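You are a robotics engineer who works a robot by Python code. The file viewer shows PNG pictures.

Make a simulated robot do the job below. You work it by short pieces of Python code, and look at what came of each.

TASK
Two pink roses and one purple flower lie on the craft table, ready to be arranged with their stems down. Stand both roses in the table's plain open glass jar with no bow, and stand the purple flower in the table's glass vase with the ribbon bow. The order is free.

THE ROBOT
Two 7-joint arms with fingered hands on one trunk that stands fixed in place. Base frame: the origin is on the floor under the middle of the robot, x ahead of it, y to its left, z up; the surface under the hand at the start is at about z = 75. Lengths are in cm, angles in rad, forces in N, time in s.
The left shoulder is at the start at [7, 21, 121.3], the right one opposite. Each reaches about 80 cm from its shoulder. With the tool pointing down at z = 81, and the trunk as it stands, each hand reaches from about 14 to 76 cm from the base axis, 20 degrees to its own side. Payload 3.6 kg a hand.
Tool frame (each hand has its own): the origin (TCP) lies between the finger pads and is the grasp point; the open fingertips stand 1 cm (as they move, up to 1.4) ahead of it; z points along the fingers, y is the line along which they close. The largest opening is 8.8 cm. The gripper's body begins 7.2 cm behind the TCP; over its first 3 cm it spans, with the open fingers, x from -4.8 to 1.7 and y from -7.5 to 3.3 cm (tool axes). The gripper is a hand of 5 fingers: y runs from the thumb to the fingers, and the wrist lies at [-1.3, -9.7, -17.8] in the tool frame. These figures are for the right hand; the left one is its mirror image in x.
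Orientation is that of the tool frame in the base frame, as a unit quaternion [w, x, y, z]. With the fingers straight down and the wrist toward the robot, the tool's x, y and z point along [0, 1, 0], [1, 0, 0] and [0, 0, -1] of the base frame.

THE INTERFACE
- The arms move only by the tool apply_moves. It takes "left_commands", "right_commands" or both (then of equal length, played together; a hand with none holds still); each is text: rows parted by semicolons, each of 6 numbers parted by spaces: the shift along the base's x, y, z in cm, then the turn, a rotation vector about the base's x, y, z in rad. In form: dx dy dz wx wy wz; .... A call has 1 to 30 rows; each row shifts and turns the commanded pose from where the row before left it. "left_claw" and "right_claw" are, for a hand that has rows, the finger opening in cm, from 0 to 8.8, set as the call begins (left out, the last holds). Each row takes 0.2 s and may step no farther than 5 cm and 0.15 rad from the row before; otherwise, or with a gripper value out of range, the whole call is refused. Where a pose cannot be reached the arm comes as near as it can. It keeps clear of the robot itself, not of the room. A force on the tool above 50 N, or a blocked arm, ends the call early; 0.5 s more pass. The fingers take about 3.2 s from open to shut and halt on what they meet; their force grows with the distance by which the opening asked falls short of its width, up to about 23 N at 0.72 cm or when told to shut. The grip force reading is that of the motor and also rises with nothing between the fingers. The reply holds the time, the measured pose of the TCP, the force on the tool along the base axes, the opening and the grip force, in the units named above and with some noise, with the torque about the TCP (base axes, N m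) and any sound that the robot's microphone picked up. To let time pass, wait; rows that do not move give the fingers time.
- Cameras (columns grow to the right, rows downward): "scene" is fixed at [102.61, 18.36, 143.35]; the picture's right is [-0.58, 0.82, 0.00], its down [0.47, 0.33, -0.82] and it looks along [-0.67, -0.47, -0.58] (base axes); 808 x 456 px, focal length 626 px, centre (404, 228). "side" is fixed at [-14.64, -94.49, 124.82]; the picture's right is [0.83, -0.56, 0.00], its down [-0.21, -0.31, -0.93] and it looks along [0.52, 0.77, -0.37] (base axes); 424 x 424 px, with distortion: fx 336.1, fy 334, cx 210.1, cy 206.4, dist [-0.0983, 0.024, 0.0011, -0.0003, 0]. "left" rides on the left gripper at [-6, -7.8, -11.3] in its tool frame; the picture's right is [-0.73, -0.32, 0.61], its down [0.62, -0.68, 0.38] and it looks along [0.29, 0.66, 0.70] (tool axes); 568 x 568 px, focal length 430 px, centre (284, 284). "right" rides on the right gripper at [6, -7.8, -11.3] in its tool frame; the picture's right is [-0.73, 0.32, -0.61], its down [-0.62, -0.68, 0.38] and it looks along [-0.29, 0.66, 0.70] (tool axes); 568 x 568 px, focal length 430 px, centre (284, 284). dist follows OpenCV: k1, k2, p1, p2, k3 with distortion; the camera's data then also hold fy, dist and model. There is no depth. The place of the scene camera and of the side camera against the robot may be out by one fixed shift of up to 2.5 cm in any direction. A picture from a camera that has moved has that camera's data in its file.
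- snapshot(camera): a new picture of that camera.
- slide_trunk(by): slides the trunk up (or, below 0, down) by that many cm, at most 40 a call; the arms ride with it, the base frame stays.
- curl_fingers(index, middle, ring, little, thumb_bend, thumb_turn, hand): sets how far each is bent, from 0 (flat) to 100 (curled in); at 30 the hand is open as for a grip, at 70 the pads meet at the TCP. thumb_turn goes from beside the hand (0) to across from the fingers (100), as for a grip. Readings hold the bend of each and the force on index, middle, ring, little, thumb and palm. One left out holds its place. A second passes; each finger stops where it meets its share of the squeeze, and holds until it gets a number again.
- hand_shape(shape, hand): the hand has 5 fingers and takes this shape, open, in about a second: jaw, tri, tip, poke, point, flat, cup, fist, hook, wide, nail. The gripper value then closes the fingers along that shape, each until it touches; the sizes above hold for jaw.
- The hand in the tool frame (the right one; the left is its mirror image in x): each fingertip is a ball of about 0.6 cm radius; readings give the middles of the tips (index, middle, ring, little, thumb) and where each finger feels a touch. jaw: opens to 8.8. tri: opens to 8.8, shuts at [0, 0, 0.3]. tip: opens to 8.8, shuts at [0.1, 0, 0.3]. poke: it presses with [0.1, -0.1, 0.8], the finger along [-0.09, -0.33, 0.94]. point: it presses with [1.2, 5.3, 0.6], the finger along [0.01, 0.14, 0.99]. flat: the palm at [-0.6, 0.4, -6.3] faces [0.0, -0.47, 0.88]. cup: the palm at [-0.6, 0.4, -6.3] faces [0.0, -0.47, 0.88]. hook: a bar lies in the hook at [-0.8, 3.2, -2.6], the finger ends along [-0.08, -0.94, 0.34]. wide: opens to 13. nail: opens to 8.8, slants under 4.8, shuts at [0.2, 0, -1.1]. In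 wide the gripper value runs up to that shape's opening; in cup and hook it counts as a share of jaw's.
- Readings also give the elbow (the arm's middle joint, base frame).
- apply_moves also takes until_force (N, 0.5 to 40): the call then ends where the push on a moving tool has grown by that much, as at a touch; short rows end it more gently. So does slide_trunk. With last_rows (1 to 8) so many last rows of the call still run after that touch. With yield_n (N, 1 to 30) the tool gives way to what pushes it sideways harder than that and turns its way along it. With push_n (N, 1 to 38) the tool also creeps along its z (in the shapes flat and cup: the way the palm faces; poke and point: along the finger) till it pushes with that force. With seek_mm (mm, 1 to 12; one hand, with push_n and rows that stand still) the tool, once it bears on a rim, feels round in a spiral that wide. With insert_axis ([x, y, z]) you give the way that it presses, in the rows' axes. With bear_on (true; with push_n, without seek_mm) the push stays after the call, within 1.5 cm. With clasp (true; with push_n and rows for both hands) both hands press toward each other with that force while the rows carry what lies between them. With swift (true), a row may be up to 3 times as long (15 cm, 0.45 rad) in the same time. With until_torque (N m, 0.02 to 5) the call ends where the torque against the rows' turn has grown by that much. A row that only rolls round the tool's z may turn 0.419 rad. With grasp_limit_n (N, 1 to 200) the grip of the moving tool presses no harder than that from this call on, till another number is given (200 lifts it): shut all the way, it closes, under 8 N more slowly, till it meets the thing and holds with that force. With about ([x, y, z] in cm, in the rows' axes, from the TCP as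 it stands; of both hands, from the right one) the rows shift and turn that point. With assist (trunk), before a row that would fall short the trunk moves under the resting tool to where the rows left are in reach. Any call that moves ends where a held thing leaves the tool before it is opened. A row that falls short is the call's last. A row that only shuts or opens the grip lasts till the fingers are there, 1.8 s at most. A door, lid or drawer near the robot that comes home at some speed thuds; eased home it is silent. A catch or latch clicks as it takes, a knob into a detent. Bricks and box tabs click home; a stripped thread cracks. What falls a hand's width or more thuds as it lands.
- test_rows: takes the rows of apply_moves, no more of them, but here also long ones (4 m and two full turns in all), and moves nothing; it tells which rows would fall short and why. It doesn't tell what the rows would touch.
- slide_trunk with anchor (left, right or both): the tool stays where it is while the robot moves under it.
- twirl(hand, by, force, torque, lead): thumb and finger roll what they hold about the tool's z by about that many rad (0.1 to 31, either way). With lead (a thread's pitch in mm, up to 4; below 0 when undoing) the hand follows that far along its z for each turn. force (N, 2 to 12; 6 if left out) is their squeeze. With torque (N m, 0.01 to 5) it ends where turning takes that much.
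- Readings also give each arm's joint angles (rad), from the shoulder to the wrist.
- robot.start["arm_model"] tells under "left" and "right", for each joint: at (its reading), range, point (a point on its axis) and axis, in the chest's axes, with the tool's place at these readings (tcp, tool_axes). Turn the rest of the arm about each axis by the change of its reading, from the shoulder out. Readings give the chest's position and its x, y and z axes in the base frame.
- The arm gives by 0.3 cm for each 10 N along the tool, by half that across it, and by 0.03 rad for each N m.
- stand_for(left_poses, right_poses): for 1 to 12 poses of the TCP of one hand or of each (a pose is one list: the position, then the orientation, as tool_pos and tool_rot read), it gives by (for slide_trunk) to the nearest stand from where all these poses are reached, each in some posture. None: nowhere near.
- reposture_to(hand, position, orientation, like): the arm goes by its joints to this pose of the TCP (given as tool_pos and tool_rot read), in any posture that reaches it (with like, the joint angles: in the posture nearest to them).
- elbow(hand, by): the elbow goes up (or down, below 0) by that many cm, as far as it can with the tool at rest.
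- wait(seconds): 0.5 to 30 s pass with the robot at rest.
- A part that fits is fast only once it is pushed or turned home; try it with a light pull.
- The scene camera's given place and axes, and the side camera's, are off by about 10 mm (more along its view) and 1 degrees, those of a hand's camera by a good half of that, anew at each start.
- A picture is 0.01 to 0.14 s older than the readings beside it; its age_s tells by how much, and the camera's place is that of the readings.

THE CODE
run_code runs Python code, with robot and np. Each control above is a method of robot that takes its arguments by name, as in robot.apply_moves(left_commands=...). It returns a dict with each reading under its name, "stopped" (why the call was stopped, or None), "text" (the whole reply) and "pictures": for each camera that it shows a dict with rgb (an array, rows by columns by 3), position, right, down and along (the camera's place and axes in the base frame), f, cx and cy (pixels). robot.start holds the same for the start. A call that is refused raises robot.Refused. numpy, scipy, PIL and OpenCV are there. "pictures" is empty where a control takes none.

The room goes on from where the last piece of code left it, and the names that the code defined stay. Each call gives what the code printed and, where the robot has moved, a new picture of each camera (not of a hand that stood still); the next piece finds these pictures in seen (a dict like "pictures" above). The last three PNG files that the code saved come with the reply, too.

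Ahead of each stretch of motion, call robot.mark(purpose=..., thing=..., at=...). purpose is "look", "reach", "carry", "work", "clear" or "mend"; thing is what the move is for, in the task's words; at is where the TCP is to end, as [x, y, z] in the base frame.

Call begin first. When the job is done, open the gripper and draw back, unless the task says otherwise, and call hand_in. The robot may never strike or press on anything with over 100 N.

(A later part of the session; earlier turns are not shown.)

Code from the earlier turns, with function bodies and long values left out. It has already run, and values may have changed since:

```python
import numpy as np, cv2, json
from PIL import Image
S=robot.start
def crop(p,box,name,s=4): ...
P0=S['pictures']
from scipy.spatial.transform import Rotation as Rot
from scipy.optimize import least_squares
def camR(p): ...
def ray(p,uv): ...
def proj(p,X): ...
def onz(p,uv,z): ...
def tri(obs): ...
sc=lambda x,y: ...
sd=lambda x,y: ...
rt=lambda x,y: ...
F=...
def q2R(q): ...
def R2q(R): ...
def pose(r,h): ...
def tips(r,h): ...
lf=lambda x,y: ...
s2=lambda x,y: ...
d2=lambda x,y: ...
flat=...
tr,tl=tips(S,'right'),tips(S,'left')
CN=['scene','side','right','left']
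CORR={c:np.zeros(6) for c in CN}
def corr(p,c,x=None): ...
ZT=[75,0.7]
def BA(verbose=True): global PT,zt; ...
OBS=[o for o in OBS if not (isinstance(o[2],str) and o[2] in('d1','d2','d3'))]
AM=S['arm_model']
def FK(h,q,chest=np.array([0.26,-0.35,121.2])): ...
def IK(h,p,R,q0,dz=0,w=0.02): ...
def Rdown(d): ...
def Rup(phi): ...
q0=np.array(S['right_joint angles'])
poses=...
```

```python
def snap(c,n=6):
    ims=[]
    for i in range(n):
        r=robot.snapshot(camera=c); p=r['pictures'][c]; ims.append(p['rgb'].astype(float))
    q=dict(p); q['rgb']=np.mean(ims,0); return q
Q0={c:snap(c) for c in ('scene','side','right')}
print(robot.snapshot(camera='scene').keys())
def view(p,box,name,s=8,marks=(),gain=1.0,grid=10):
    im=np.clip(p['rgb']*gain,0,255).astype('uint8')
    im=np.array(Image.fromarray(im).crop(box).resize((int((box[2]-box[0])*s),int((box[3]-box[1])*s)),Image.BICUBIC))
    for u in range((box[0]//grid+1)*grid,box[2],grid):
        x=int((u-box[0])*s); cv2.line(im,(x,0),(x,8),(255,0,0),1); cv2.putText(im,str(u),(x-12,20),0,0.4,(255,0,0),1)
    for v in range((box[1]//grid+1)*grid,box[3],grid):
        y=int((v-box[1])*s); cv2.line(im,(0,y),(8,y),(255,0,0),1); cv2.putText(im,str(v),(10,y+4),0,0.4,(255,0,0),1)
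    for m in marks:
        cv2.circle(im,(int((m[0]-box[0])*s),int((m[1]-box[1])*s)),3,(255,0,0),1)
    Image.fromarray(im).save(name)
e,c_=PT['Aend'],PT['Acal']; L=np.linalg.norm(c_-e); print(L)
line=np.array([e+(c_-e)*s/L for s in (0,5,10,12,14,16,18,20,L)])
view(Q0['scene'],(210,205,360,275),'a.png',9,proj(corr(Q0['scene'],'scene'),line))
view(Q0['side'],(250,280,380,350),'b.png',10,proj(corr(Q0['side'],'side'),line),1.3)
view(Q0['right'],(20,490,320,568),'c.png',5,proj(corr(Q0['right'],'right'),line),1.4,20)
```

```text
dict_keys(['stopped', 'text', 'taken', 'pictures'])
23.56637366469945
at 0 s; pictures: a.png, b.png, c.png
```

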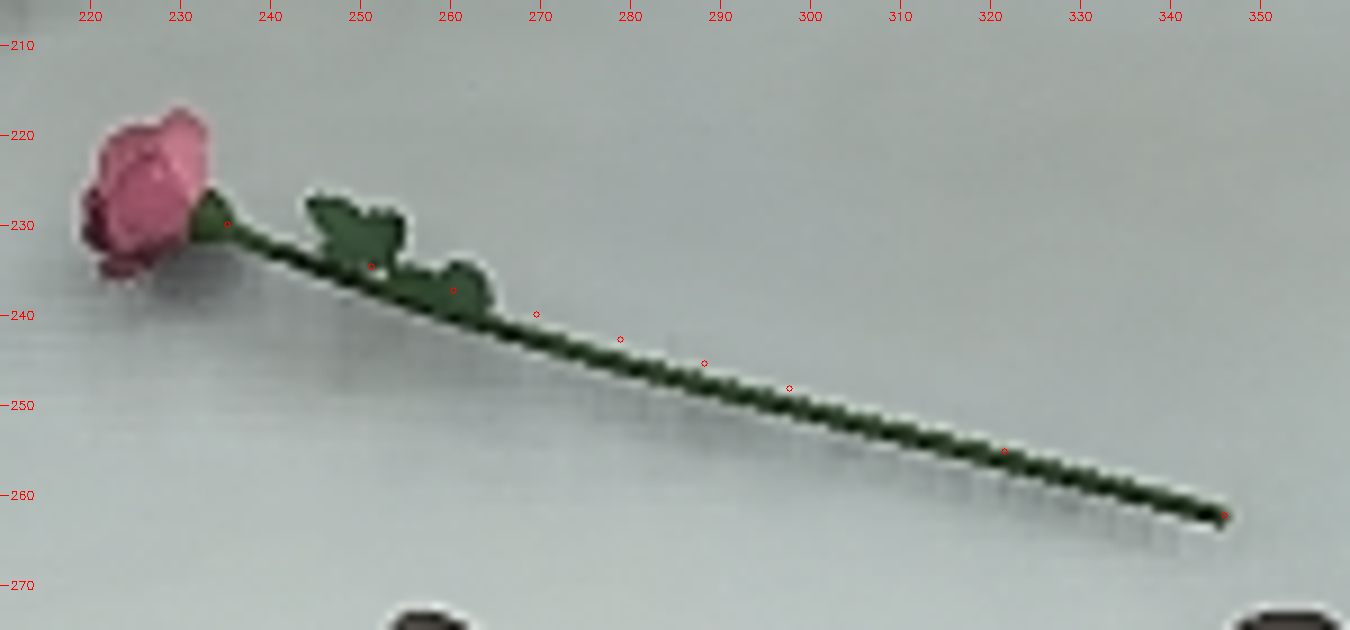

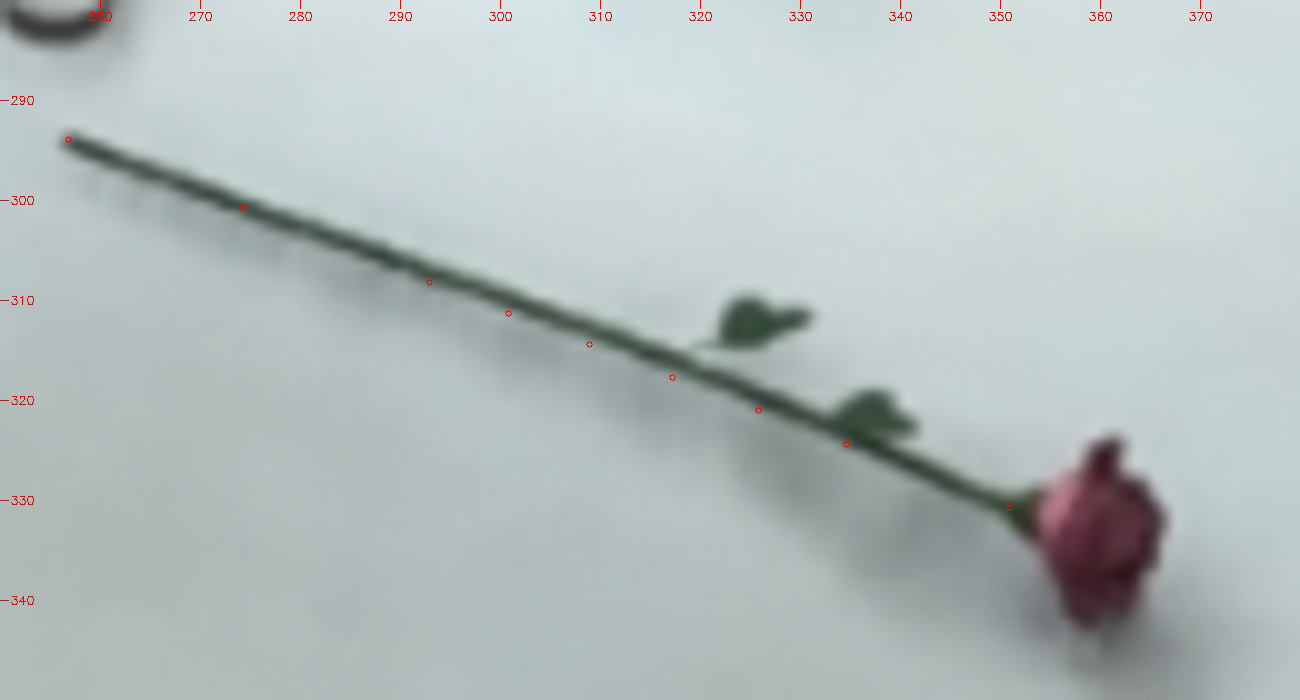

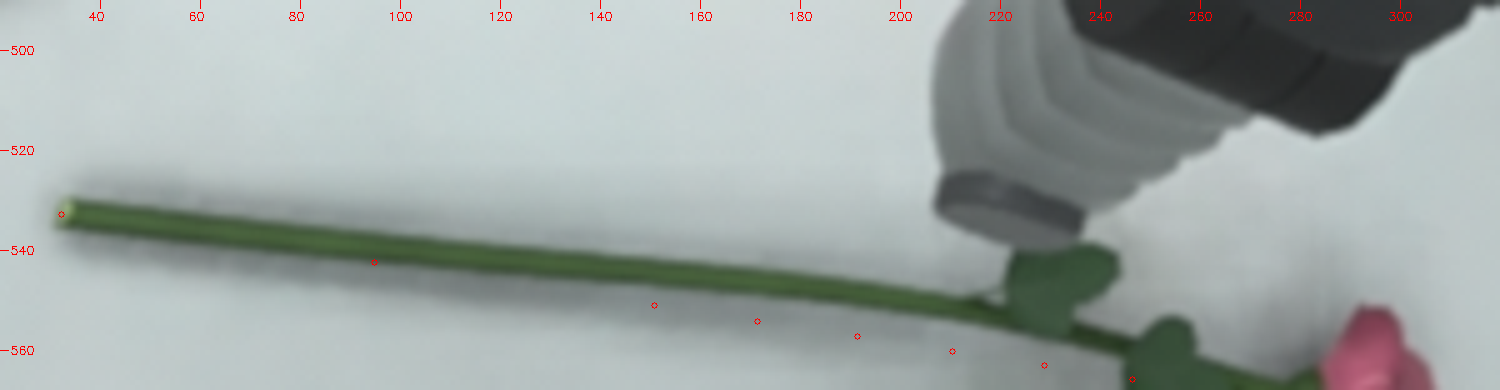

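```python
from scipy.ndimage import map_coordinates
from scipy.spatial.transform import Slerp
from scipy.interpolate import PchipInterpolator
def stripe(p,uvs,half):
    g=p['rgb'].astype(float); g=(g[...,0]+g[...,2])/2
    out=[]; T=np.gradient(uvs,axis=0); T/=np.linalg.norm(T,axis=1)[:,None]
    for uv,t in zip(uvs,T):
        n=np.array([-t[1],t[0]]); o=np.arange(-half,half+.01,.25)
        pr=np.mean([map_coordinates(g,[(uv[1]+k*t[1]+o*n[1]-.5),(uv[0]+k*t[0]+o*n[0]-.5)],order=1,mode='nearest') for k in(-1,0,1)],0)
        bg=np.percentile(pr,75); i=np.argmin(pr); th=(bg+pr[i])/2
        a=i;b=i
        while a>0 and pr[a]<th:a-=1
        while b<len(o)-1 and pr[b]<th:b+=1
        if a>0 and b<len(o)-1 and bg-pr[i]>25: out.append(np.r_[uv+n*(o[a]+o[b])/2,o[b]-o[a]])
    return np.array(out)
def fitstem(e,c,views,deg=3,ends=(0.1,0.15)):
    L=np.linalg.norm(c-e); d=(c-e)/L; n1=np.cross(d,[0,0,1]) if abs(d[2])<.8 else np.cross(d,[1,0,0]); n1/=np.linalg.norm(n1); n2=np.cross(n1,d)
    def cur(x,s):
        s=np.atleast_1d(np.array(s,float)); t=s/L
        return e+np.outer(s,d)+np.outer(np.polyval(x[:deg+1],t),n1)+np.outer(np.polyval(x[deg+1:],t),n2)
    ss=np.linspace(-1,L+1,120)
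    def res(x):
        r=[]; C=cur(x,ss)
        for p,pts in views:
            U=proj(p,C); T=np.gradient(U,axis=0); T/=np.linalg.norm(T,axis=1)[:,None]
            for q in pts:
                i=np.argmin(np.linalg.norm(U-q[:2],axis=1)); w=q[:2]-U[i]; r.append((T[i][0]*w[1]-T[i][1]*w[0])/0.8)
        r+=list((cur(x,0)[0]-e)/ends[0])+list((cur(x,L)[0]-c)/ends[1])+list(x*0.03)
        return np.array(r)
    s=least_squares(res,np.zeros(2*deg+2),loss='soft_l1'); print('fit rms',np.sqrt(np.mean(s.fun**2)))
    return lambda t:cur(s.x,t).squeeze()
e,c_=PT['Aend'],PT['Acal']
ln=lambda ss:np.array([e+(c_-e)*s/L for s in ss])
VA=[]
for c,ss,h in (('scene',list(range(1,16))+[21.5,22.5],7),('side',list(range(1,19))+[22,22.7],4),('right',list(range(1,15)),14)):
    p=corr(Q0[c],c); VA.append((p,stripe(p,proj(p,ln(ss)),h)))
cA=fitstem(e,c_,VA)
print(cA([0,5,10,13,14,15,16,17,20,23.5]))

def rows_for(p0,R0,wps,vmax=3.5,wmax=0.12,nmin=3,smooth=0.12):
    # wps: list of (p,R); rounded corners, eased start and end
    Ps=np.array([p0]+[np.array(w[0],float) for w in wps]); Rs=Rot.from_matrix([R0]+[w[1] for w in wps])
    seg=[max(np.linalg.norm(Ps[i+1]-Ps[i])/vmax,(Rs[i+1]*Rs[i].inv()).magnitude()/wmax,1e-3) for i in range(len(wps))]
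    T=np.r_[0,np.cumsum(seg)]; tt=np.linspace(0,T[-1],401)
    PP=np.array([np.interp(tt,T,Ps[:,k]) for k in range(3)]).T; QQ=Slerp(T,Rs)(np.clip(tt,0,T[-1])).as_quat()
    for i in range(1,len(QQ)):
        if QQ[i]@QQ[i-1]<0: QQ[i]*=-1
    Z=np.c_[PP,QQ]
    if len(wps)>1:
        m=int(min(400*smooth,400*1.5/T[-1])); ker=np.hanning(2*m+3)[1:-1]; ker/=ker.sum()
        Zp=np.r_[2*Z[0]-Z[m:0:-1],Z,2*Z[-1]-Z[-2:-m-2:-1]]
        Z=np.array([np.convolve(Zp[:,k],ker,'valid') for k in range(7)]).T
    n=max(nmin,int(np.ceil(T[-1]+2))); v=np.minimum(1,np.minimum(np.arange(1,n+1),np.arange(n,0,-1))/3.); u=np.r_[0,np.cumsum(v)]/v.sum()*T[-1]
    Zs=np.array([np.interp(u,tt,Z[:,k]) for k in range(7)]).T; RR=Rot.from_quat(Zs[:,3:])
    return np.array([np.r_[Zs[i+1,:3]-Zs[i,:3],(RR[i+1]*RR[i].inv()).as_rotvec()] for i in range(n)])
txt=lambda rows:'; '.join(' '.join('%.4f'%v for v in r) for r in rows)
last=S
def show(r,h='right'):
    print('stopped:',r['stopped'],'| t',r.get('clock'))
    for k in ('tool_pos','tool_rot','wrist_force','grip_width','finger_force','finger forces','fingertips','joint angles','elbow'): print('  ',k,r.get(h+'_'+k))
    print('   chest',r.get('chest position'))
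    for l in r['text'].split('\n'):
        if not l.startswith(('left_','right_','chest','clock','trunk')) or 'touch' in l: print('  >',l)
def go(wps,h='right',claw=None,test=False,vmax=3.5,wmax=0.12,nmin=3,**kw):
    global last
    p0,R0=pose(last,h); rows=rows_for(p0,R0,wps,vmax,wmax,nmin)
    if test: print(len(rows),'rows:',robot.test_rows(**{h+'_commands':txt(rows)})['text']); return rows
    a={h+'_commands':txt(rows)}
    if claw is not None: a[h+'_claw']=claw
    last=robot.apply_moves(**a,**kw); show(last,h); return last
gA=cA(15.0); dA=cA(14)-cA(16.5); print(gA,dA/np.linalg.norm(dA)); RA=Rdown(dA)
preA=np.array([gA[0],gA[1],82.5])
_=go([(preA+[0,0,4],RA),(preA,RA),(gA,RA)],test=True)
```

```text
fit rms 0.17950480238813615
[[ 33.85 -42.64  75.28]
 [ 35.29 -47.42  75.51]
 [ 36.87 -52.17  75.78]
 [ 37.78 -55.02  75.96]
 [ 38.07 -55.98  76.02]
 [ 38.34 -56.94  76.08]
 [ 38.6  -57.9   76.14]
 [ 38.85 -58.87  76.21]
 [ 39.47 -61.8   76.4 ]
 [ 39.92 -65.3   76.63]]
[ 38.34 -56.94  76.08] [-0.26  0.96 -0.06]
13 rows: every row is in reach
right fingertips at the last pose, as now bent (base frame): [[42.8, -55.0, 76.0], [43.3, -56.3, 75.9], [43.6, -57.7, 76.2], [43.8, -59.0, 77.8], [33.4, -58.1, 76.1]]
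at 0 s; pictures: scene, side
```

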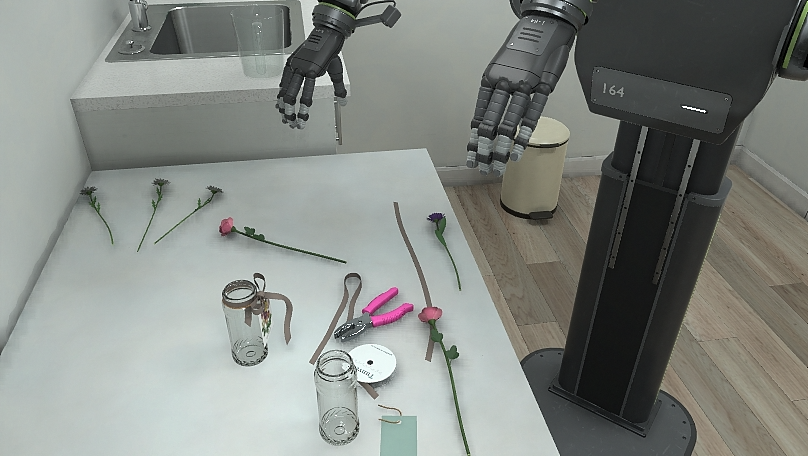

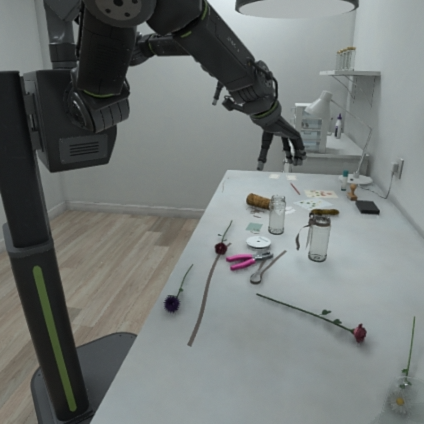

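```python
robot.mark(purpose='reach',thing='pink rose',at=[float(v) for v in gA])
last=robot.hand_shape(shape='tri',hand='right'); print(last['right_fingertips'])
preA=np.array([gA[0],gA[1],81.0])
go([(preA+[0,0,5],RA),(preA,RA)],claw=3.2)
```

```text
[[0.68, 4.97, 0.25], [-0.66, 4.99, 0.28], [-2.11, -0.57, -4.23], [-3.0, -0.69, -4.53], [0.03, -5.01, 0.02]]
stopped: None | t 4.7
   tool_pos [38.29, -56.87, 81.07]
   tool_rot [-0.001, 0.606, 0.795, -0.001]
   wrist_force [-0.5, 0.0, 0.6]
   grip_width 3.04
   finger_force 0.1
   finger forces [0.0, 0.0, 0.0, 0.0, 0.1, 0.0]
   fingertips [[0.62, 2.2, 0.35], [-0.71, 2.1, 0.25], [-2.07, -0.65, -4.73], [-3.1, -0.72, -5.21], [0.05, -2.32, 0.33]]
   joint angles [0.707, 1.553, -1.492, 1.346, 2.73, -0.398, -1.381]
   elbow [9.4, -51.56, 119.03]
   chest [0.32, -0.15, 121.16]
  > right joints allow a turn about the tool's z of: [0.175, -1.047]
at 5 s; pictures: scene, right, side
```

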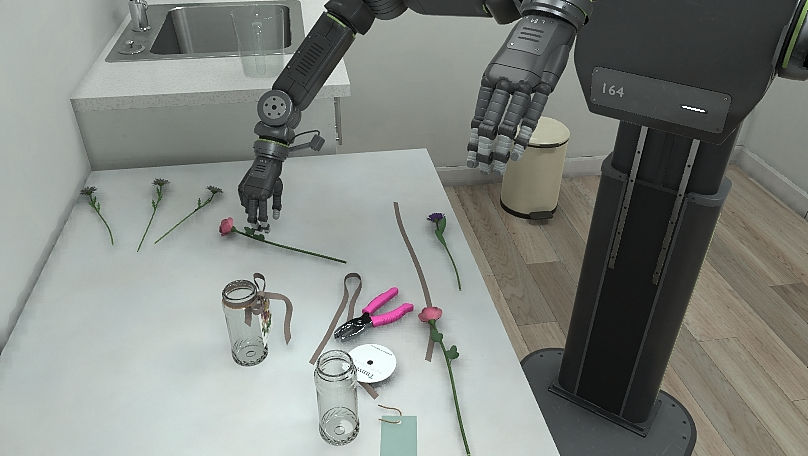

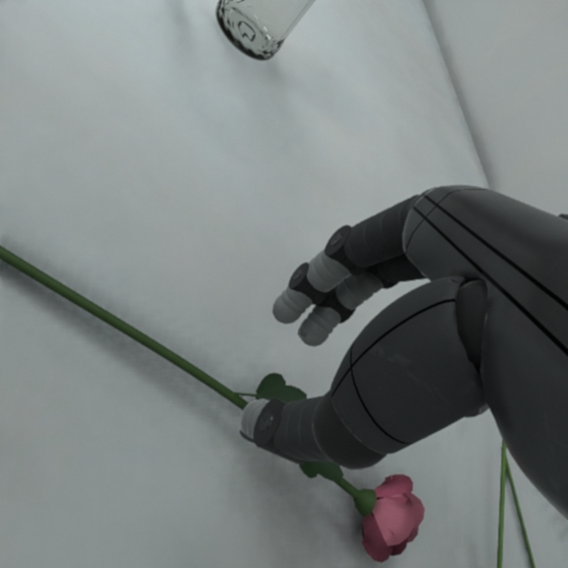

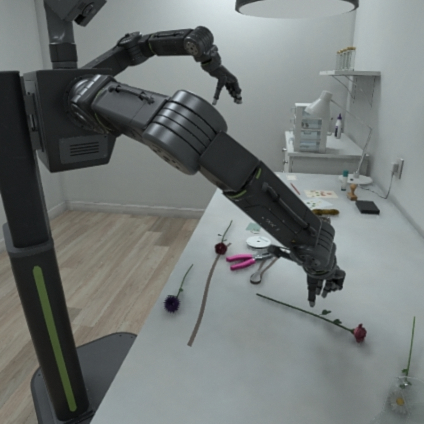

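```python
Q1={c:snap(c) for c in ('scene','side','right')}; L1=last
T=tips(last,'right')[[0,1,4]]
pts=np.r_[cA([6,8,10,12,14,15,16,20,23.5]),T,[PT['vbase']]]
view(Q1['right'],(0,0,568,568),'a.png',2.4,proj(corr(Q1['right'],'right'),pts),1.4,20)
view(Q1['scene'],(210,180,320,260),'b.png',10,proj(corr(Q1['scene'],'scene'),pts),1.2)
view(Q1['side'],(280,270,380,350),'c.png',10,proj(corr(Q1['side'],'side'),pts),1.4)
```

```text
at 5 s; pictures: a.png, b.png, c.png
```

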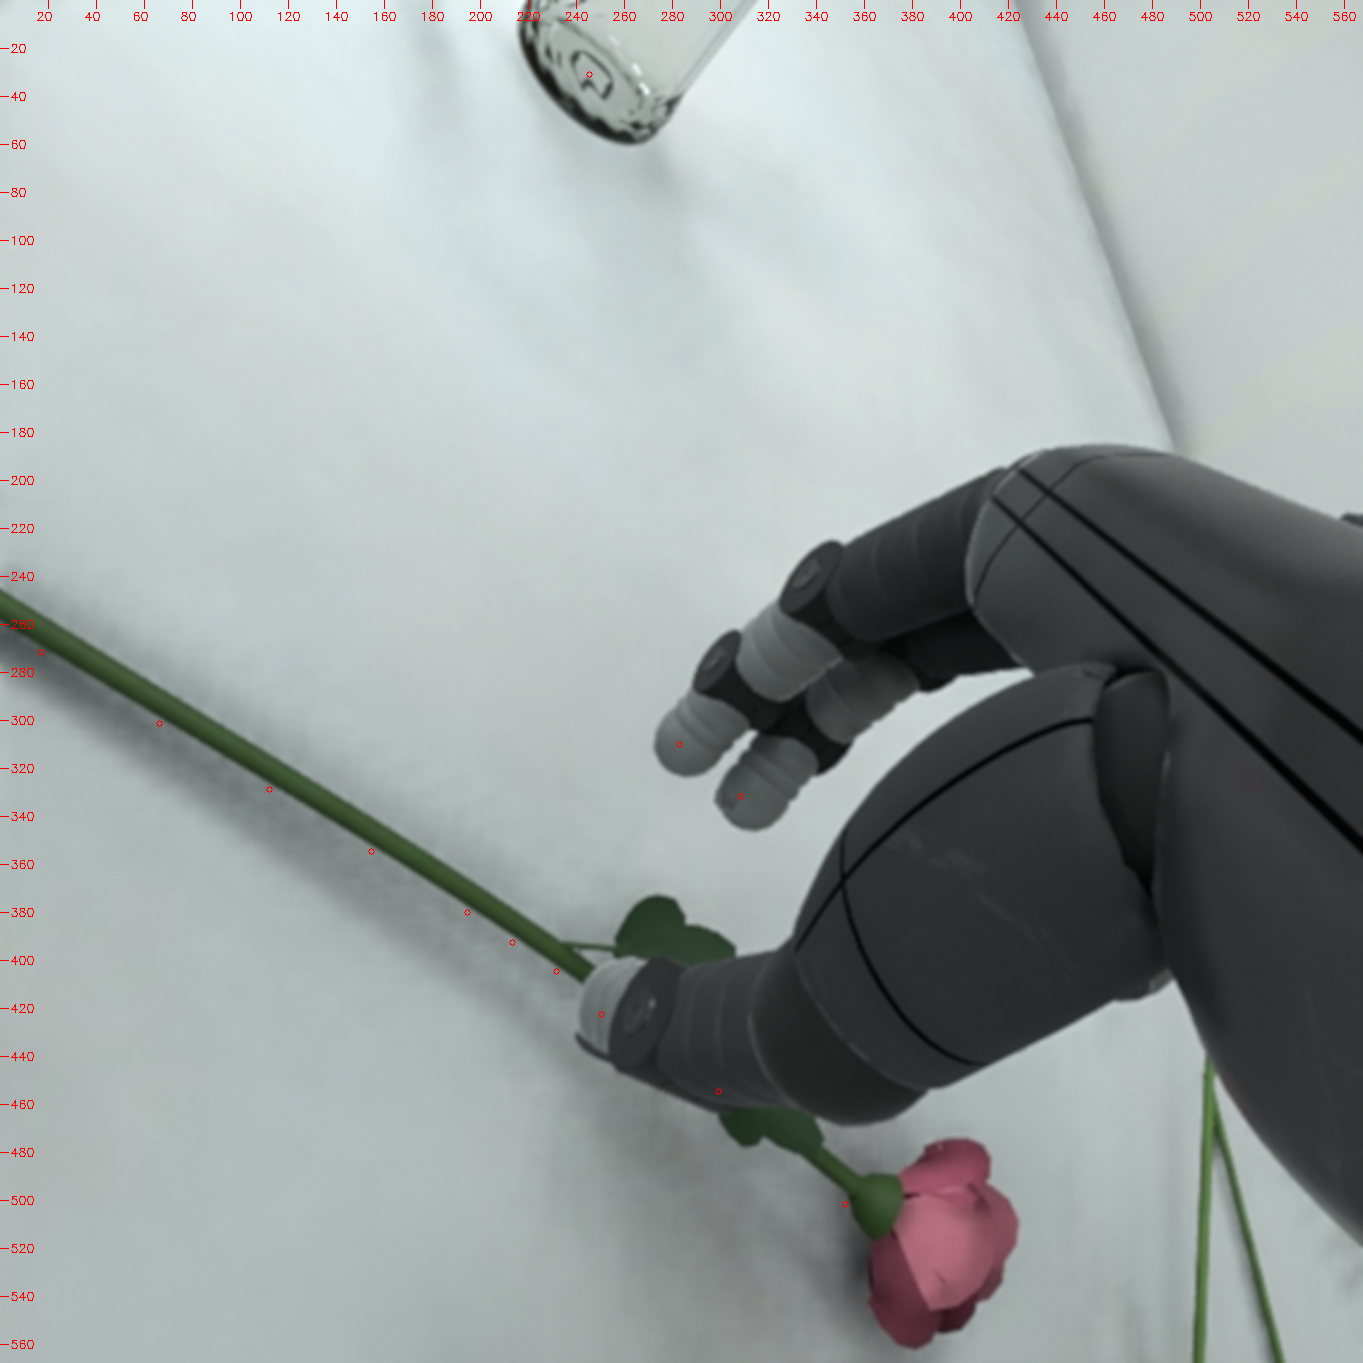

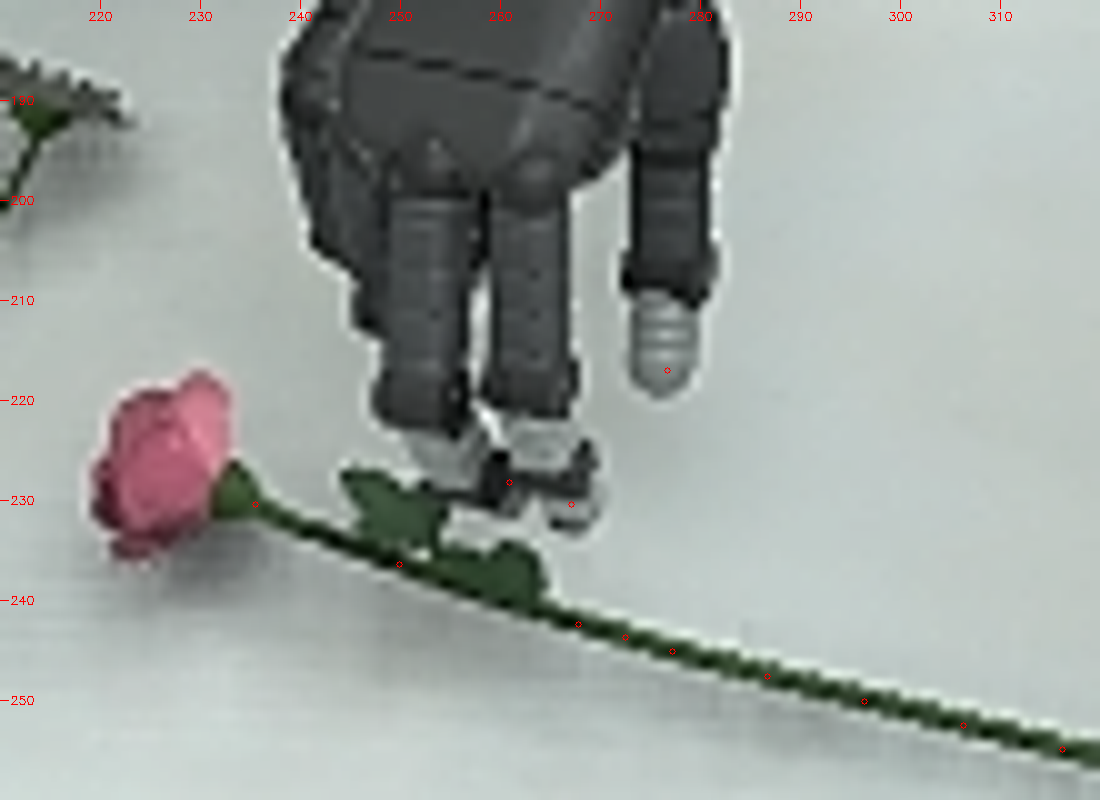

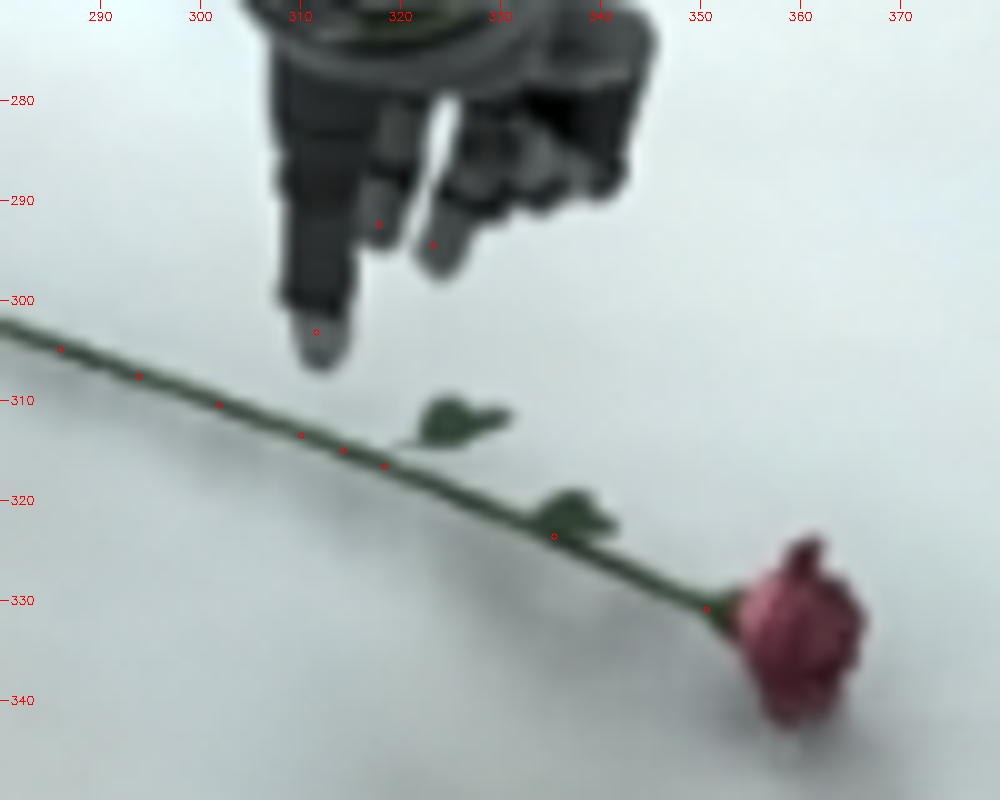

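```python
T=tips(L1,'right')
for c,k,uv,sg in [('right','Acal',(357,498),2),('right','vbase',(246.5,31.5),1.5),('right',T[0],(286,310),2),('right',T[1],(312.5,332),2),('right',T[4],(256,421),5),
 ('scene',T[4],(276.2,216.5),.7),('scene',T[0],(267.3,230.3),.7),('side',T[4],(312.1,304.2),.7),('side',T[0],(318.1,292.7),.7),('side',T[1],(324.1,295.4),.7)]:
    OBS.append((c,Q1[c],k,uv,sg))
BA()
for k in ['Acal','Aend','Bend','Bhead','Pend','Phead','jbase','jmouth','vbase','vmouth']: print(k,PT[k])
p=corr(Q1['right'],'right')
VA2=[(corr(Q0[c],c),v[1]) for c,v in zip(('scene','side','right'),VA)]+[(p,stripe(p,proj(p,cA(np.arange(6,15.1,.5))),25))]
cA=fitstem(PT['Aend'],PT['Acal'],VA2)
print(cA([0,5,10,13,14,15,16,17,20,23.5])); print(VA2[-1][1][:,2]*((cA(10)-p['position'])@p['along'])/430)
```

```text
res side jbase [-0.33  1.42]
z 75.10618130722206 shift [0.23 0.51 1.84]
scene [ 0.19 -1.62 -1.86] [ 0.83  0.18 -0.53]
side [-0.17 -2.02  0.68] [ 0.09 -0.37  0.47]
right [-0.29  0.09 -0.49] [ 0.05  0.12 -0.03]
left [-0.4  -0.19  0.72] [-0.04 -0.23 -0.06]
Acal [ 40.02 -65.18  76.8 ]
Aend [ 33.86 -42.55  75.35]
Bend [56.23 -3.02 75.35]
Bhead [ 38.36 -21.09  77.22]
Pend [ 28.31 -21.32  75.3 ]
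Phead [ 13.7  -35.92  77.2 ]
jbase [ 63.08 -19.42  75.22]
jmouth [ 63.02 -19.36  88.08]
vbase [ 60.32 -39.66  75.35]
vmouth [ 60.16 -39.46  87.99]
fit rms 0.7247982965314954
[[ 33.86 -42.56  75.25]
 [ 35.35 -47.32  75.65]
 [ 36.97 -52.04  75.98]
 [ 37.9  -54.9   76.14]
 [ 38.19 -55.85  76.19]
 [ 38.47 -56.81  76.24]
 [ 38.73 -57.78  76.29]
 [ 38.97 -58.75  76.34]
 [ 39.58 -61.69  76.48]
 [ 39.99 -65.2   76.65]]
[0.79 0.5  0.47 0.45 0.45 0.44 0.44 0.43 0.43 0.42 0.42 0.41 0.41 0.41 0.4  0.4  0.39 0.39 0.38]
at 5 s; pictures: none, as the robot has not moved
```

```python
gA=cA(14.7); gA[2]=76.25
robot.mark(purpose='reach',thing='pink rose',at=[float(v) for v in gA])
RA=Rdown(cA(13.7)-cA(15.7))
go([(gA,RA)],vmax=1.5)
still=lambda n:txt(np.zeros((n,6)))
if last['stopped'] is None and abs(last['right_wrist_force'][2])<4:
    last=robot.apply_moves(right_commands=still(3),right_claw=0,grasp_limit_n=7); show(last)
```

```text
stopped: None | t 6.4
   tool_pos [38.36, -56.56, 76.25]
   tool_rot [0.001, 0.603, 0.798, -0.001]
   wrist_force [0.0, -0.4, 0.8]
   grip_width 3.04
   finger_force 0.1
   finger forces [0.0, 0.0, 0.0, 0.0, 0.1, 0.1]
   fingertips [[0.62, 2.2, 0.35], [-0.71, 2.1, 0.25], [-2.07, -0.65, -4.73], [-3.1, -0.72, -5.21], [0.05, -2.32, 0.33]]
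   joint angles [0.501, 1.429, -1.347, 1.218, 2.885, -0.384, -1.574]
   elbow [10.98, -50.99, 115.31]
   chest [0.33, -0.15, 121.16]
  > right joints allow a turn about the tool's z of: [0.349, -0.873]
stopped: None | t 8.6
   tool_pos [38.36, -56.58, 76.26]
   tool_rot [0.001, 0.603, 0.798, -0.001]
   wrist_force [0.4, 0.2, -0.4]
   grip_width 0.0
   finger_force 6.6
   finger forces [4.6, 3.2, 0.0, 0.0, 7.9, 0.0]
   fingertips [[0.74, 0.18, 0.18], [-0.83, 0.49, 0.27], [-2.13, -0.59, -5.22], [-3.04, -0.66, -5.69], [-0.08, -0.85, 0.27]]
   joint angles [0.501, 1.429, -1.347, 1.218, 2.885, -0.384, -1.574]
   elbow [10.98, -50.99, 115.31]
   chest [0.33, -0.15, 121.16]
  > right_touch: [[0.65, -0.07, 0.09], [-0.87, 0.23, 0.09], -, -, [-0.02, -0.42, 0.21]]
  > right joints allow a turn about the tool's z of: [0.349, -0.873]
at 9 s; pictures: scene, right, side
```

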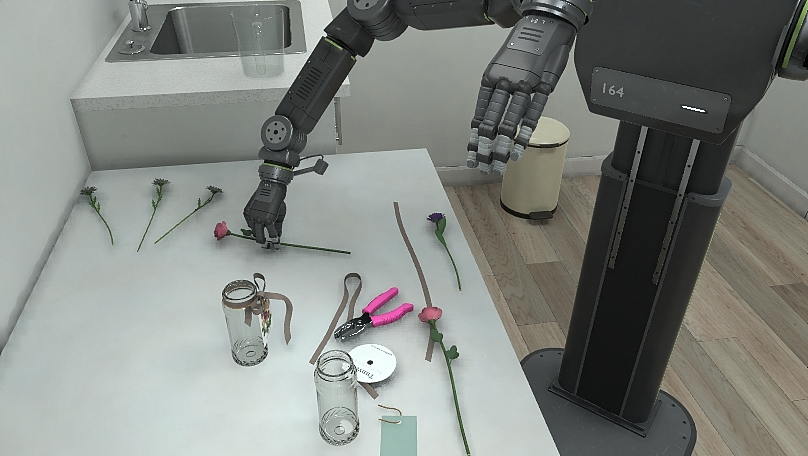

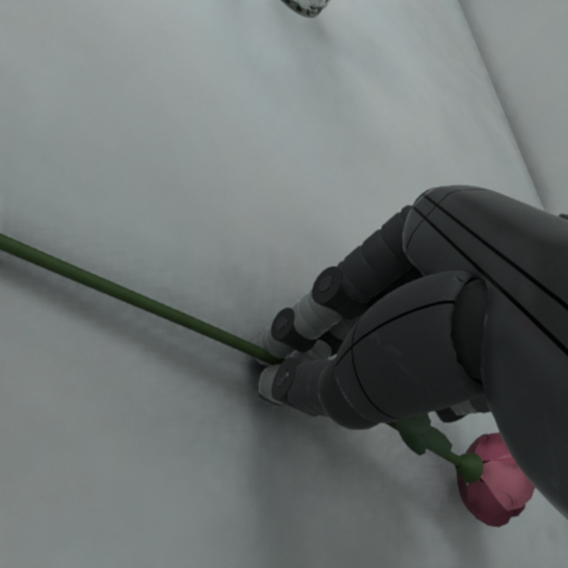

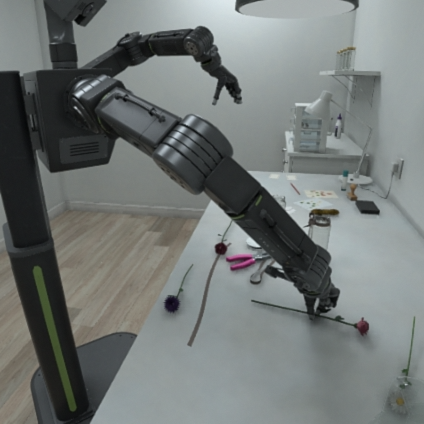

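```python
Q2={c:snap(c) for c in ('scene','side','right')}; L2=last
view(Q2['scene'],(205,205,360,275),'a.png',9)
view(Q2['side'],(240,280,380,350),'b.png',10,(),1.3)
```

```text
at 9 s; pictures: a.png, b.png
```

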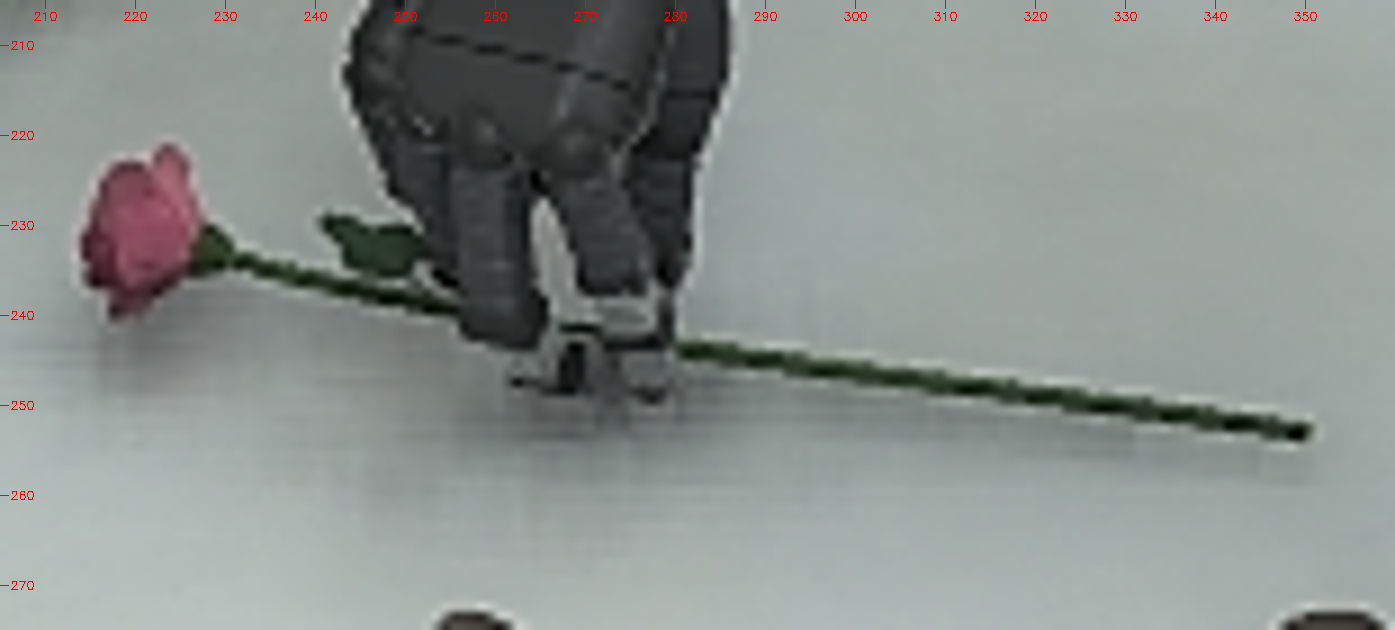

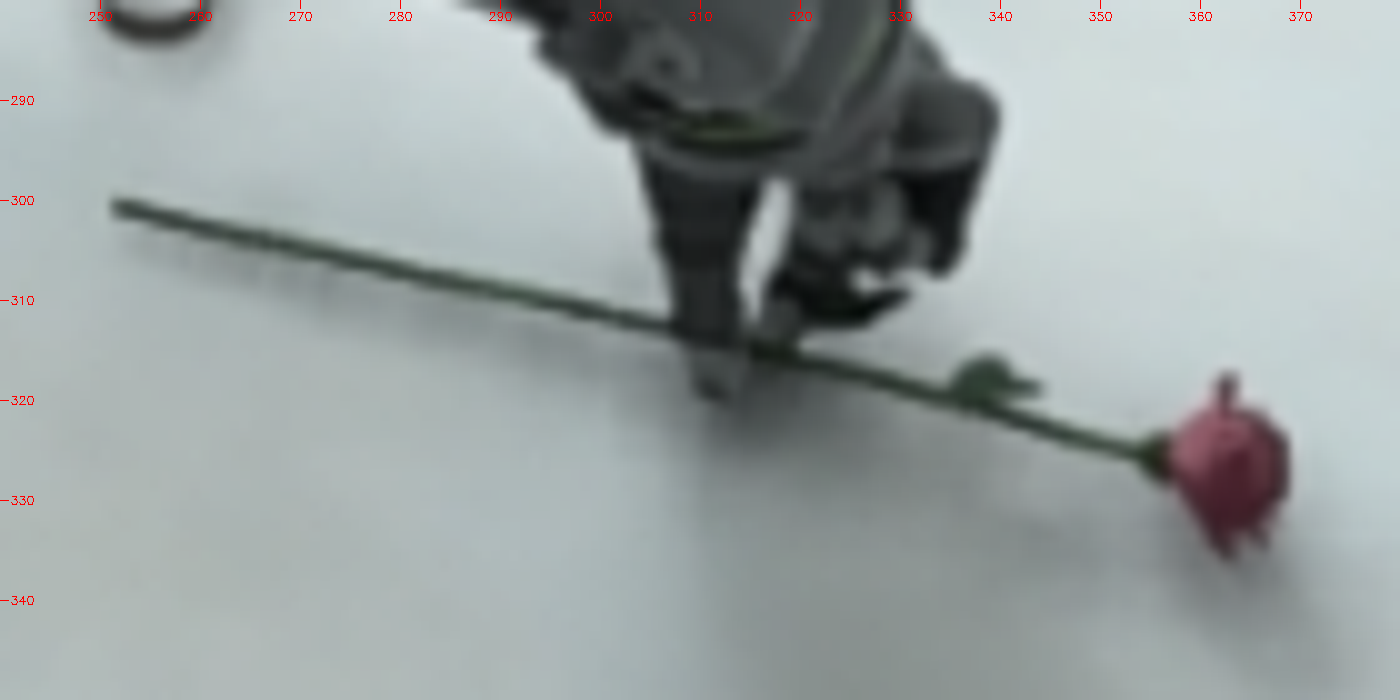

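```python
C=lambda Q,c:corr(Q[c],c)
E,er=tri([(C(Q2,'scene'),(350.3,253.0)),(C(Q2,'side'),(251.3,300.6))]); print(E,er)
K,er=tri([(C(Q2,'scene'),(230.8,233.3)),(C(Q2,'side'),(353.6,325.4)),(C(Q2,'right'),(458,461))]); print(K,er)
p,R=pose(last,'right'); Et=R.T@(E-p); Kt=R.T@(K-p); print(Et,Kt)
def Rplace(Et,phi,lean,lean_az,G=np.array([0,-.2,.1])):
    u=Et-G; u/=np.linalg.norm(u); R0=Rup(phi); a=R0@u
    l=np.radians(lean); az=np.radians(lean_az); b=-np.array([np.sin(l)*np.cos(az),np.sin(l)*np.sin(az),np.cos(l)])
    ax=np.cross(a,b); return Rot.from_rotvec(ax/np.linalg.norm(ax)*np.arctan2(np.linalg.norm(ax),a@b)).as_matrix()@R0
JM=np.array([63.05,-19.39,88.1]); VM=np.array([60.2,-39.52,88.0])
RJ=Rplace(Et,-25,10,-25); pJ=JM+[0,0,2.5]-RJ@Et; print(pJ,RJ)
mixR=lambda Ra,Rb,t:Slerp([0,1],Rot.from_matrix([Ra,Rb]))(t).as_matrix()
W=[(p+[0,0,5],R),(p+[4,8,19],mixR(R,RJ,.35)),(pJ+[-4,-6,1],mixR(R,RJ,.9)),(pJ,RJ)]
rows=go(W,test=True,wmax=0.1)
def sim(rows,pts=(),h='right',dz=0):
    p,R=pose(last,h); q=np.array(last[h+'_joint angles'])
    for r in rows:
        p=p+r[:3]; R=Rot.from_rotvec(r[3:]).as_matrix()@R
        q,e,js=IK(h,p,R,q,dz); print(p,[np.round(p+R@x,1).tolist() for x in pts],q,round(e,2))
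sim(rows,[Et,np.array([6,-7.8,-11.3])])
```

```text
[ 31.12 -43.73  75.31] [0.06 0.06]
[ 41.66 -64.57  77.08] [0.09 0.12 0.13]
[14.34 -3.45  0.91] [-8.59  1.   -0.8 ]
[ 65.37 -20.26 105.17] [[-0.1   0.47  0.88]
 [ 0.29  0.86 -0.42]
 [-0.95  0.21 -0.23]]
20 rows: every row is in reach
right fingertips at the last pose, as now bent (base frame): [[65.6, -19.9, 104.4], [65.9, -20.1, 106.0], [60.7, -19.1, 108.2], [60.3, -19.2, 109.2], [65.2, -21.0, 105.0]]
[ 38.36 -56.58  77.4 ] [[31.1, -43.7, 76.4], [29.2, -52.9, 88.7]] [ 0.31  1.44 -1.1   1.24  2.73 -0.4  -1.45] 0.0
[ 38.41 -56.48  79.62] [[31.1, -43.6, 78.6], [29.2, -52.8, 90.9]] [ 0.19  1.5  -0.96  1.31  2.67 -0.39 -1.38] 0.0
[ 38.81 -55.68  82.65] [[31.4, -43.0, 80.9], [29.2, -51.8, 93.4]] [ 0.26  1.6  -1.03  1.45  2.71 -0.32 -1.39] 0.0
[ 39.53 -54.23  85.37] [[31.8, -42.0, 82.4], [29.1, -50.1, 95.3]] [ 0.49  1.67 -1.24  1.6   2.64 -0.22 -1.36] 0.0
[ 40.3  -52.7   88.05] [[32.4, -40.9, 83.9], [29.1, -48.3, 97.0]] [ 0.57  1.73 -1.28  1.73  2.44 -0.13 -1.22] 0.0
[ 41.06 -51.17  90.72] [[33.1, -40.0, 85.3], [29.2, -46.7, 98.6]] [ 0.43  1.8  -1.13  1.85  2.29 -0.02 -1.09] 0.0
[ 41.87 -49.62  93.36] [[33.9, -39.1, 86.7], [29.3, -45.1, 100.2]] [ 0.24  1.88 -0.97  1.95  2.27  0.11 -1.07] 0.0
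[ 43.14 -47.74  95.46] [[35.3, -37.9, 87.7], [30.0, -43.3, 101.2]] [ 0.05  1.95 -0.8   2.03  2.31  0.24 -1.1 ] 0.0
[ 45.07 -45.4   96.81] [[37.4, -36.3, 88.1], [31.5, -41.1, 101.5]] [-0.17  2.02 -0.61  2.09  2.38  0.39 -1.15] 0.0
[ 47.14 -42.97  98.  ] [[39.7, -34.6, 88.3], [33.2, -38.8, 101.6]] [-0.35  2.1  -0.44  2.13  2.44  0.53 -1.2 ] 0.0
[ 49.21 -40.54  99.19] [[42.1, -33.0, 88.6], [35.0, -36.7, 101.8]] [-0.49  2.17 -0.31  2.15  2.51  0.65 -1.25] 0.0
[ 51.29 -38.1  100.38] [[44.6, -31.4, 89.0], [36.8, -34.6, 101.9]] [-0.58  2.22 -0.19  2.16  2.58  0.74 -1.33] 0.0
[ 53.36 -35.67 101.57] [[47.2, -29.8, 89.5], [38.7, -32.5, 102.1]] [-0.67  2.26 -0.06  2.16  2.65  0.81 -1.43] 0.0
[ 55.43 -33.23 102.76] [[49.8, -28.3, 90.0], [40.7, -30.6, 102.2]] [-0.75  2.28  0.07  2.14  2.7   0.87 -1.54] 0.0
[ 57.51 -30.8  103.95] [[52.5, -26.7, 90.6], [42.8, -28.7, 102.4]] [-0.83  2.31  0.19  2.11  2.74  0.91 -1.64] 0.0
[ 59.58 -28.36 105.12] [[55.3, -25.2, 91.3], [44.9, -26.8, 102.6]] [-0.91  2.34  0.31  2.07  2.76  0.94 -1.73] 0.0
[ 61.59 -25.81 105.82] [[58.0, -23.5, 91.7], [47.0, -24.9, 102.4]] [-1.    2.38  0.43  2.02  2.78  0.97 -1.81] 0.0
[ 63.5  -23.07 105.63] [[60.5, -21.5, 91.2], [49.1, -22.7, 101.5]] [-1.1   2.45  0.52  1.95  2.77  1.01 -1.87] 0.0
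[ 64.75 -21.19 105.33] [[62.2, -20.1, 90.8], [50.5, -21.1, 100.8]] [-1.15  2.51  0.55  1.89  2.77  1.04 -1.88] 0.0
[ 65.37 -20.26 105.17] [[63.1, -19.4, 90.6], [51.2, -20.4, 100.4]] [-1.15  2.57  0.53  1.86  2.77  1.05 -1.85] 0.15
at 9 s; pictures: scene, side
```

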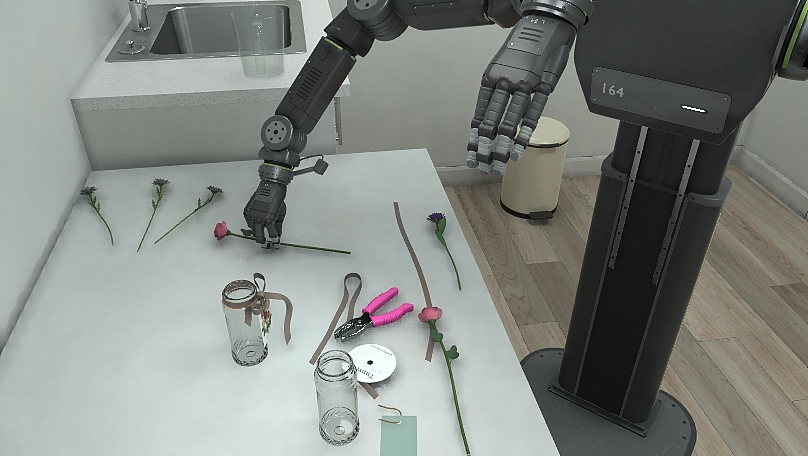

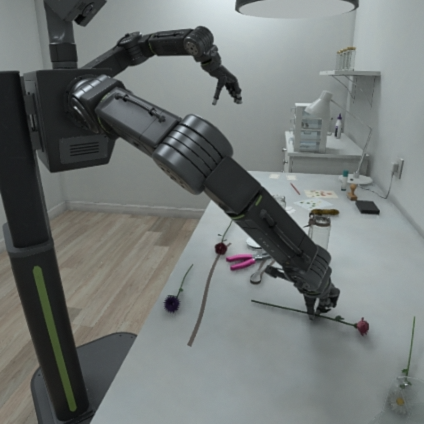

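```python
pF=pJ+[-1.3,0.6,-14.6]
t=robot.test_rows(right_commands=txt(np.r_[rows,[np.r_[(pF-pJ)/5,0,0,0]]*5]))['text']; print(t)
if 'every row is in reach' in t:
    robot.mark(purpose='carry',thing='pink rose',at=[float(v) for v in pF])
    go(W,wmax=0.1)
```

```text
every row is in reach
right fingertips at the last pose, as now bent (base frame): [[64.3, -19.3, 89.8], [64.6, -19.5, 91.4], [59.4, -18.5, 93.6], [59.0, -18.6, 94.6], [63.9, -20.4, 90.4]]
stopped: None | t 13.2
   tool_pos [65.32, -20.01, 105.12]
   tool_rot [0.616, 0.257, 0.741, -0.071]
   wrist_force [-0.9, -0.2, 0.3]
   grip_width 0.0
   finger_force 6.9
   finger forces [4.7, 2.6, 0.6, 0.1, 6.8, 0.0]
   fingertips [[0.74, 0.18, 0.18], [-0.8, 0.16, 0.24], [-2.17, -0.25, -5.57], [-3.1, -0.38, -5.84], [0.01, -0.45, 0.12]]
   joint angles [-1.154, 2.548, 0.546, 1.878, 2.773, 1.058, -1.88]
   elbow [32.06, -36.93, 129.61]
   chest [0.41, -0.17, 121.19]
  > right_touch: [[0.63, 0.01, -0.36], [-0.74, 0.31, -0.23], [-2.59, 1.59, -2.44], -, [0.1, -0.17, -0.25]]
  > right joints allow a turn about the tool's z of: [0.0, -0.175]
at 13 s; pictures: scene, right, side
```

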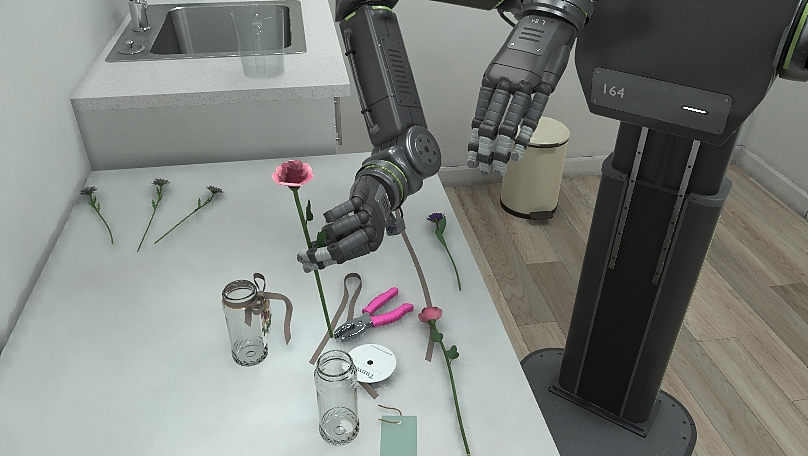

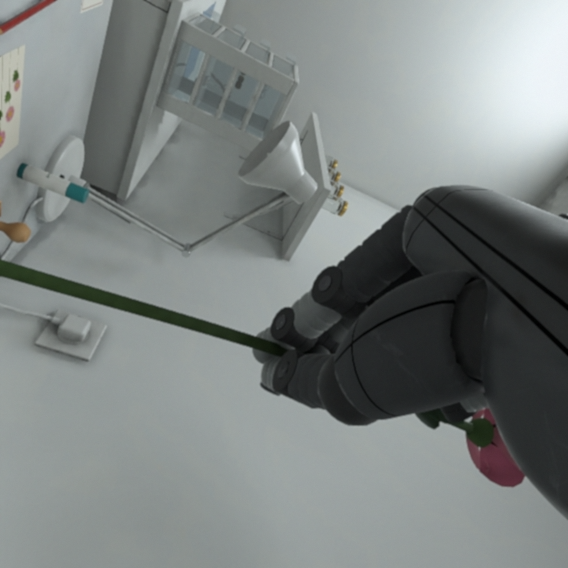

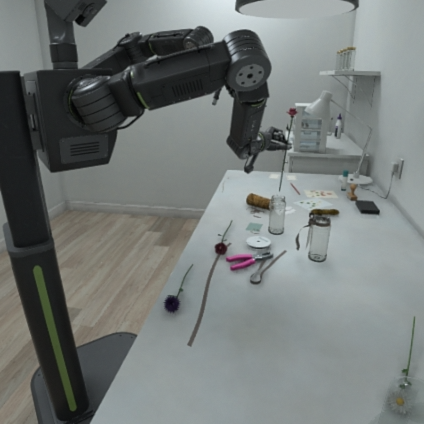

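```python
Q3={c:snap(c) for c in ('scene','side','right')}; L3=last
p,R=pose(last,'right'); T=tips(last,'right')
ring=lambda M,r:np.array([M+[r*np.cos(a),r*np.sin(a),0] for a in np.arange(0,6.28,.7854)])
pts=np.r_[[p+R@Et,p+R@Kt,JM],ring(JM,2.1),T[[0,1,4]]]
view(Q3['scene'],(260,150,400,390),'a.png',6,proj(C(Q3,'scene'),pts))
view(Q3['side'],(235,100,320,240),'b.png',10,proj(C(Q3,'side'),pts),1.3)
view(Q3['right'],(200,260,568,520),'c.png',4,(),2.0,20)
```

```text
at 13 s; pictures: a.png, b.png, c.png
```

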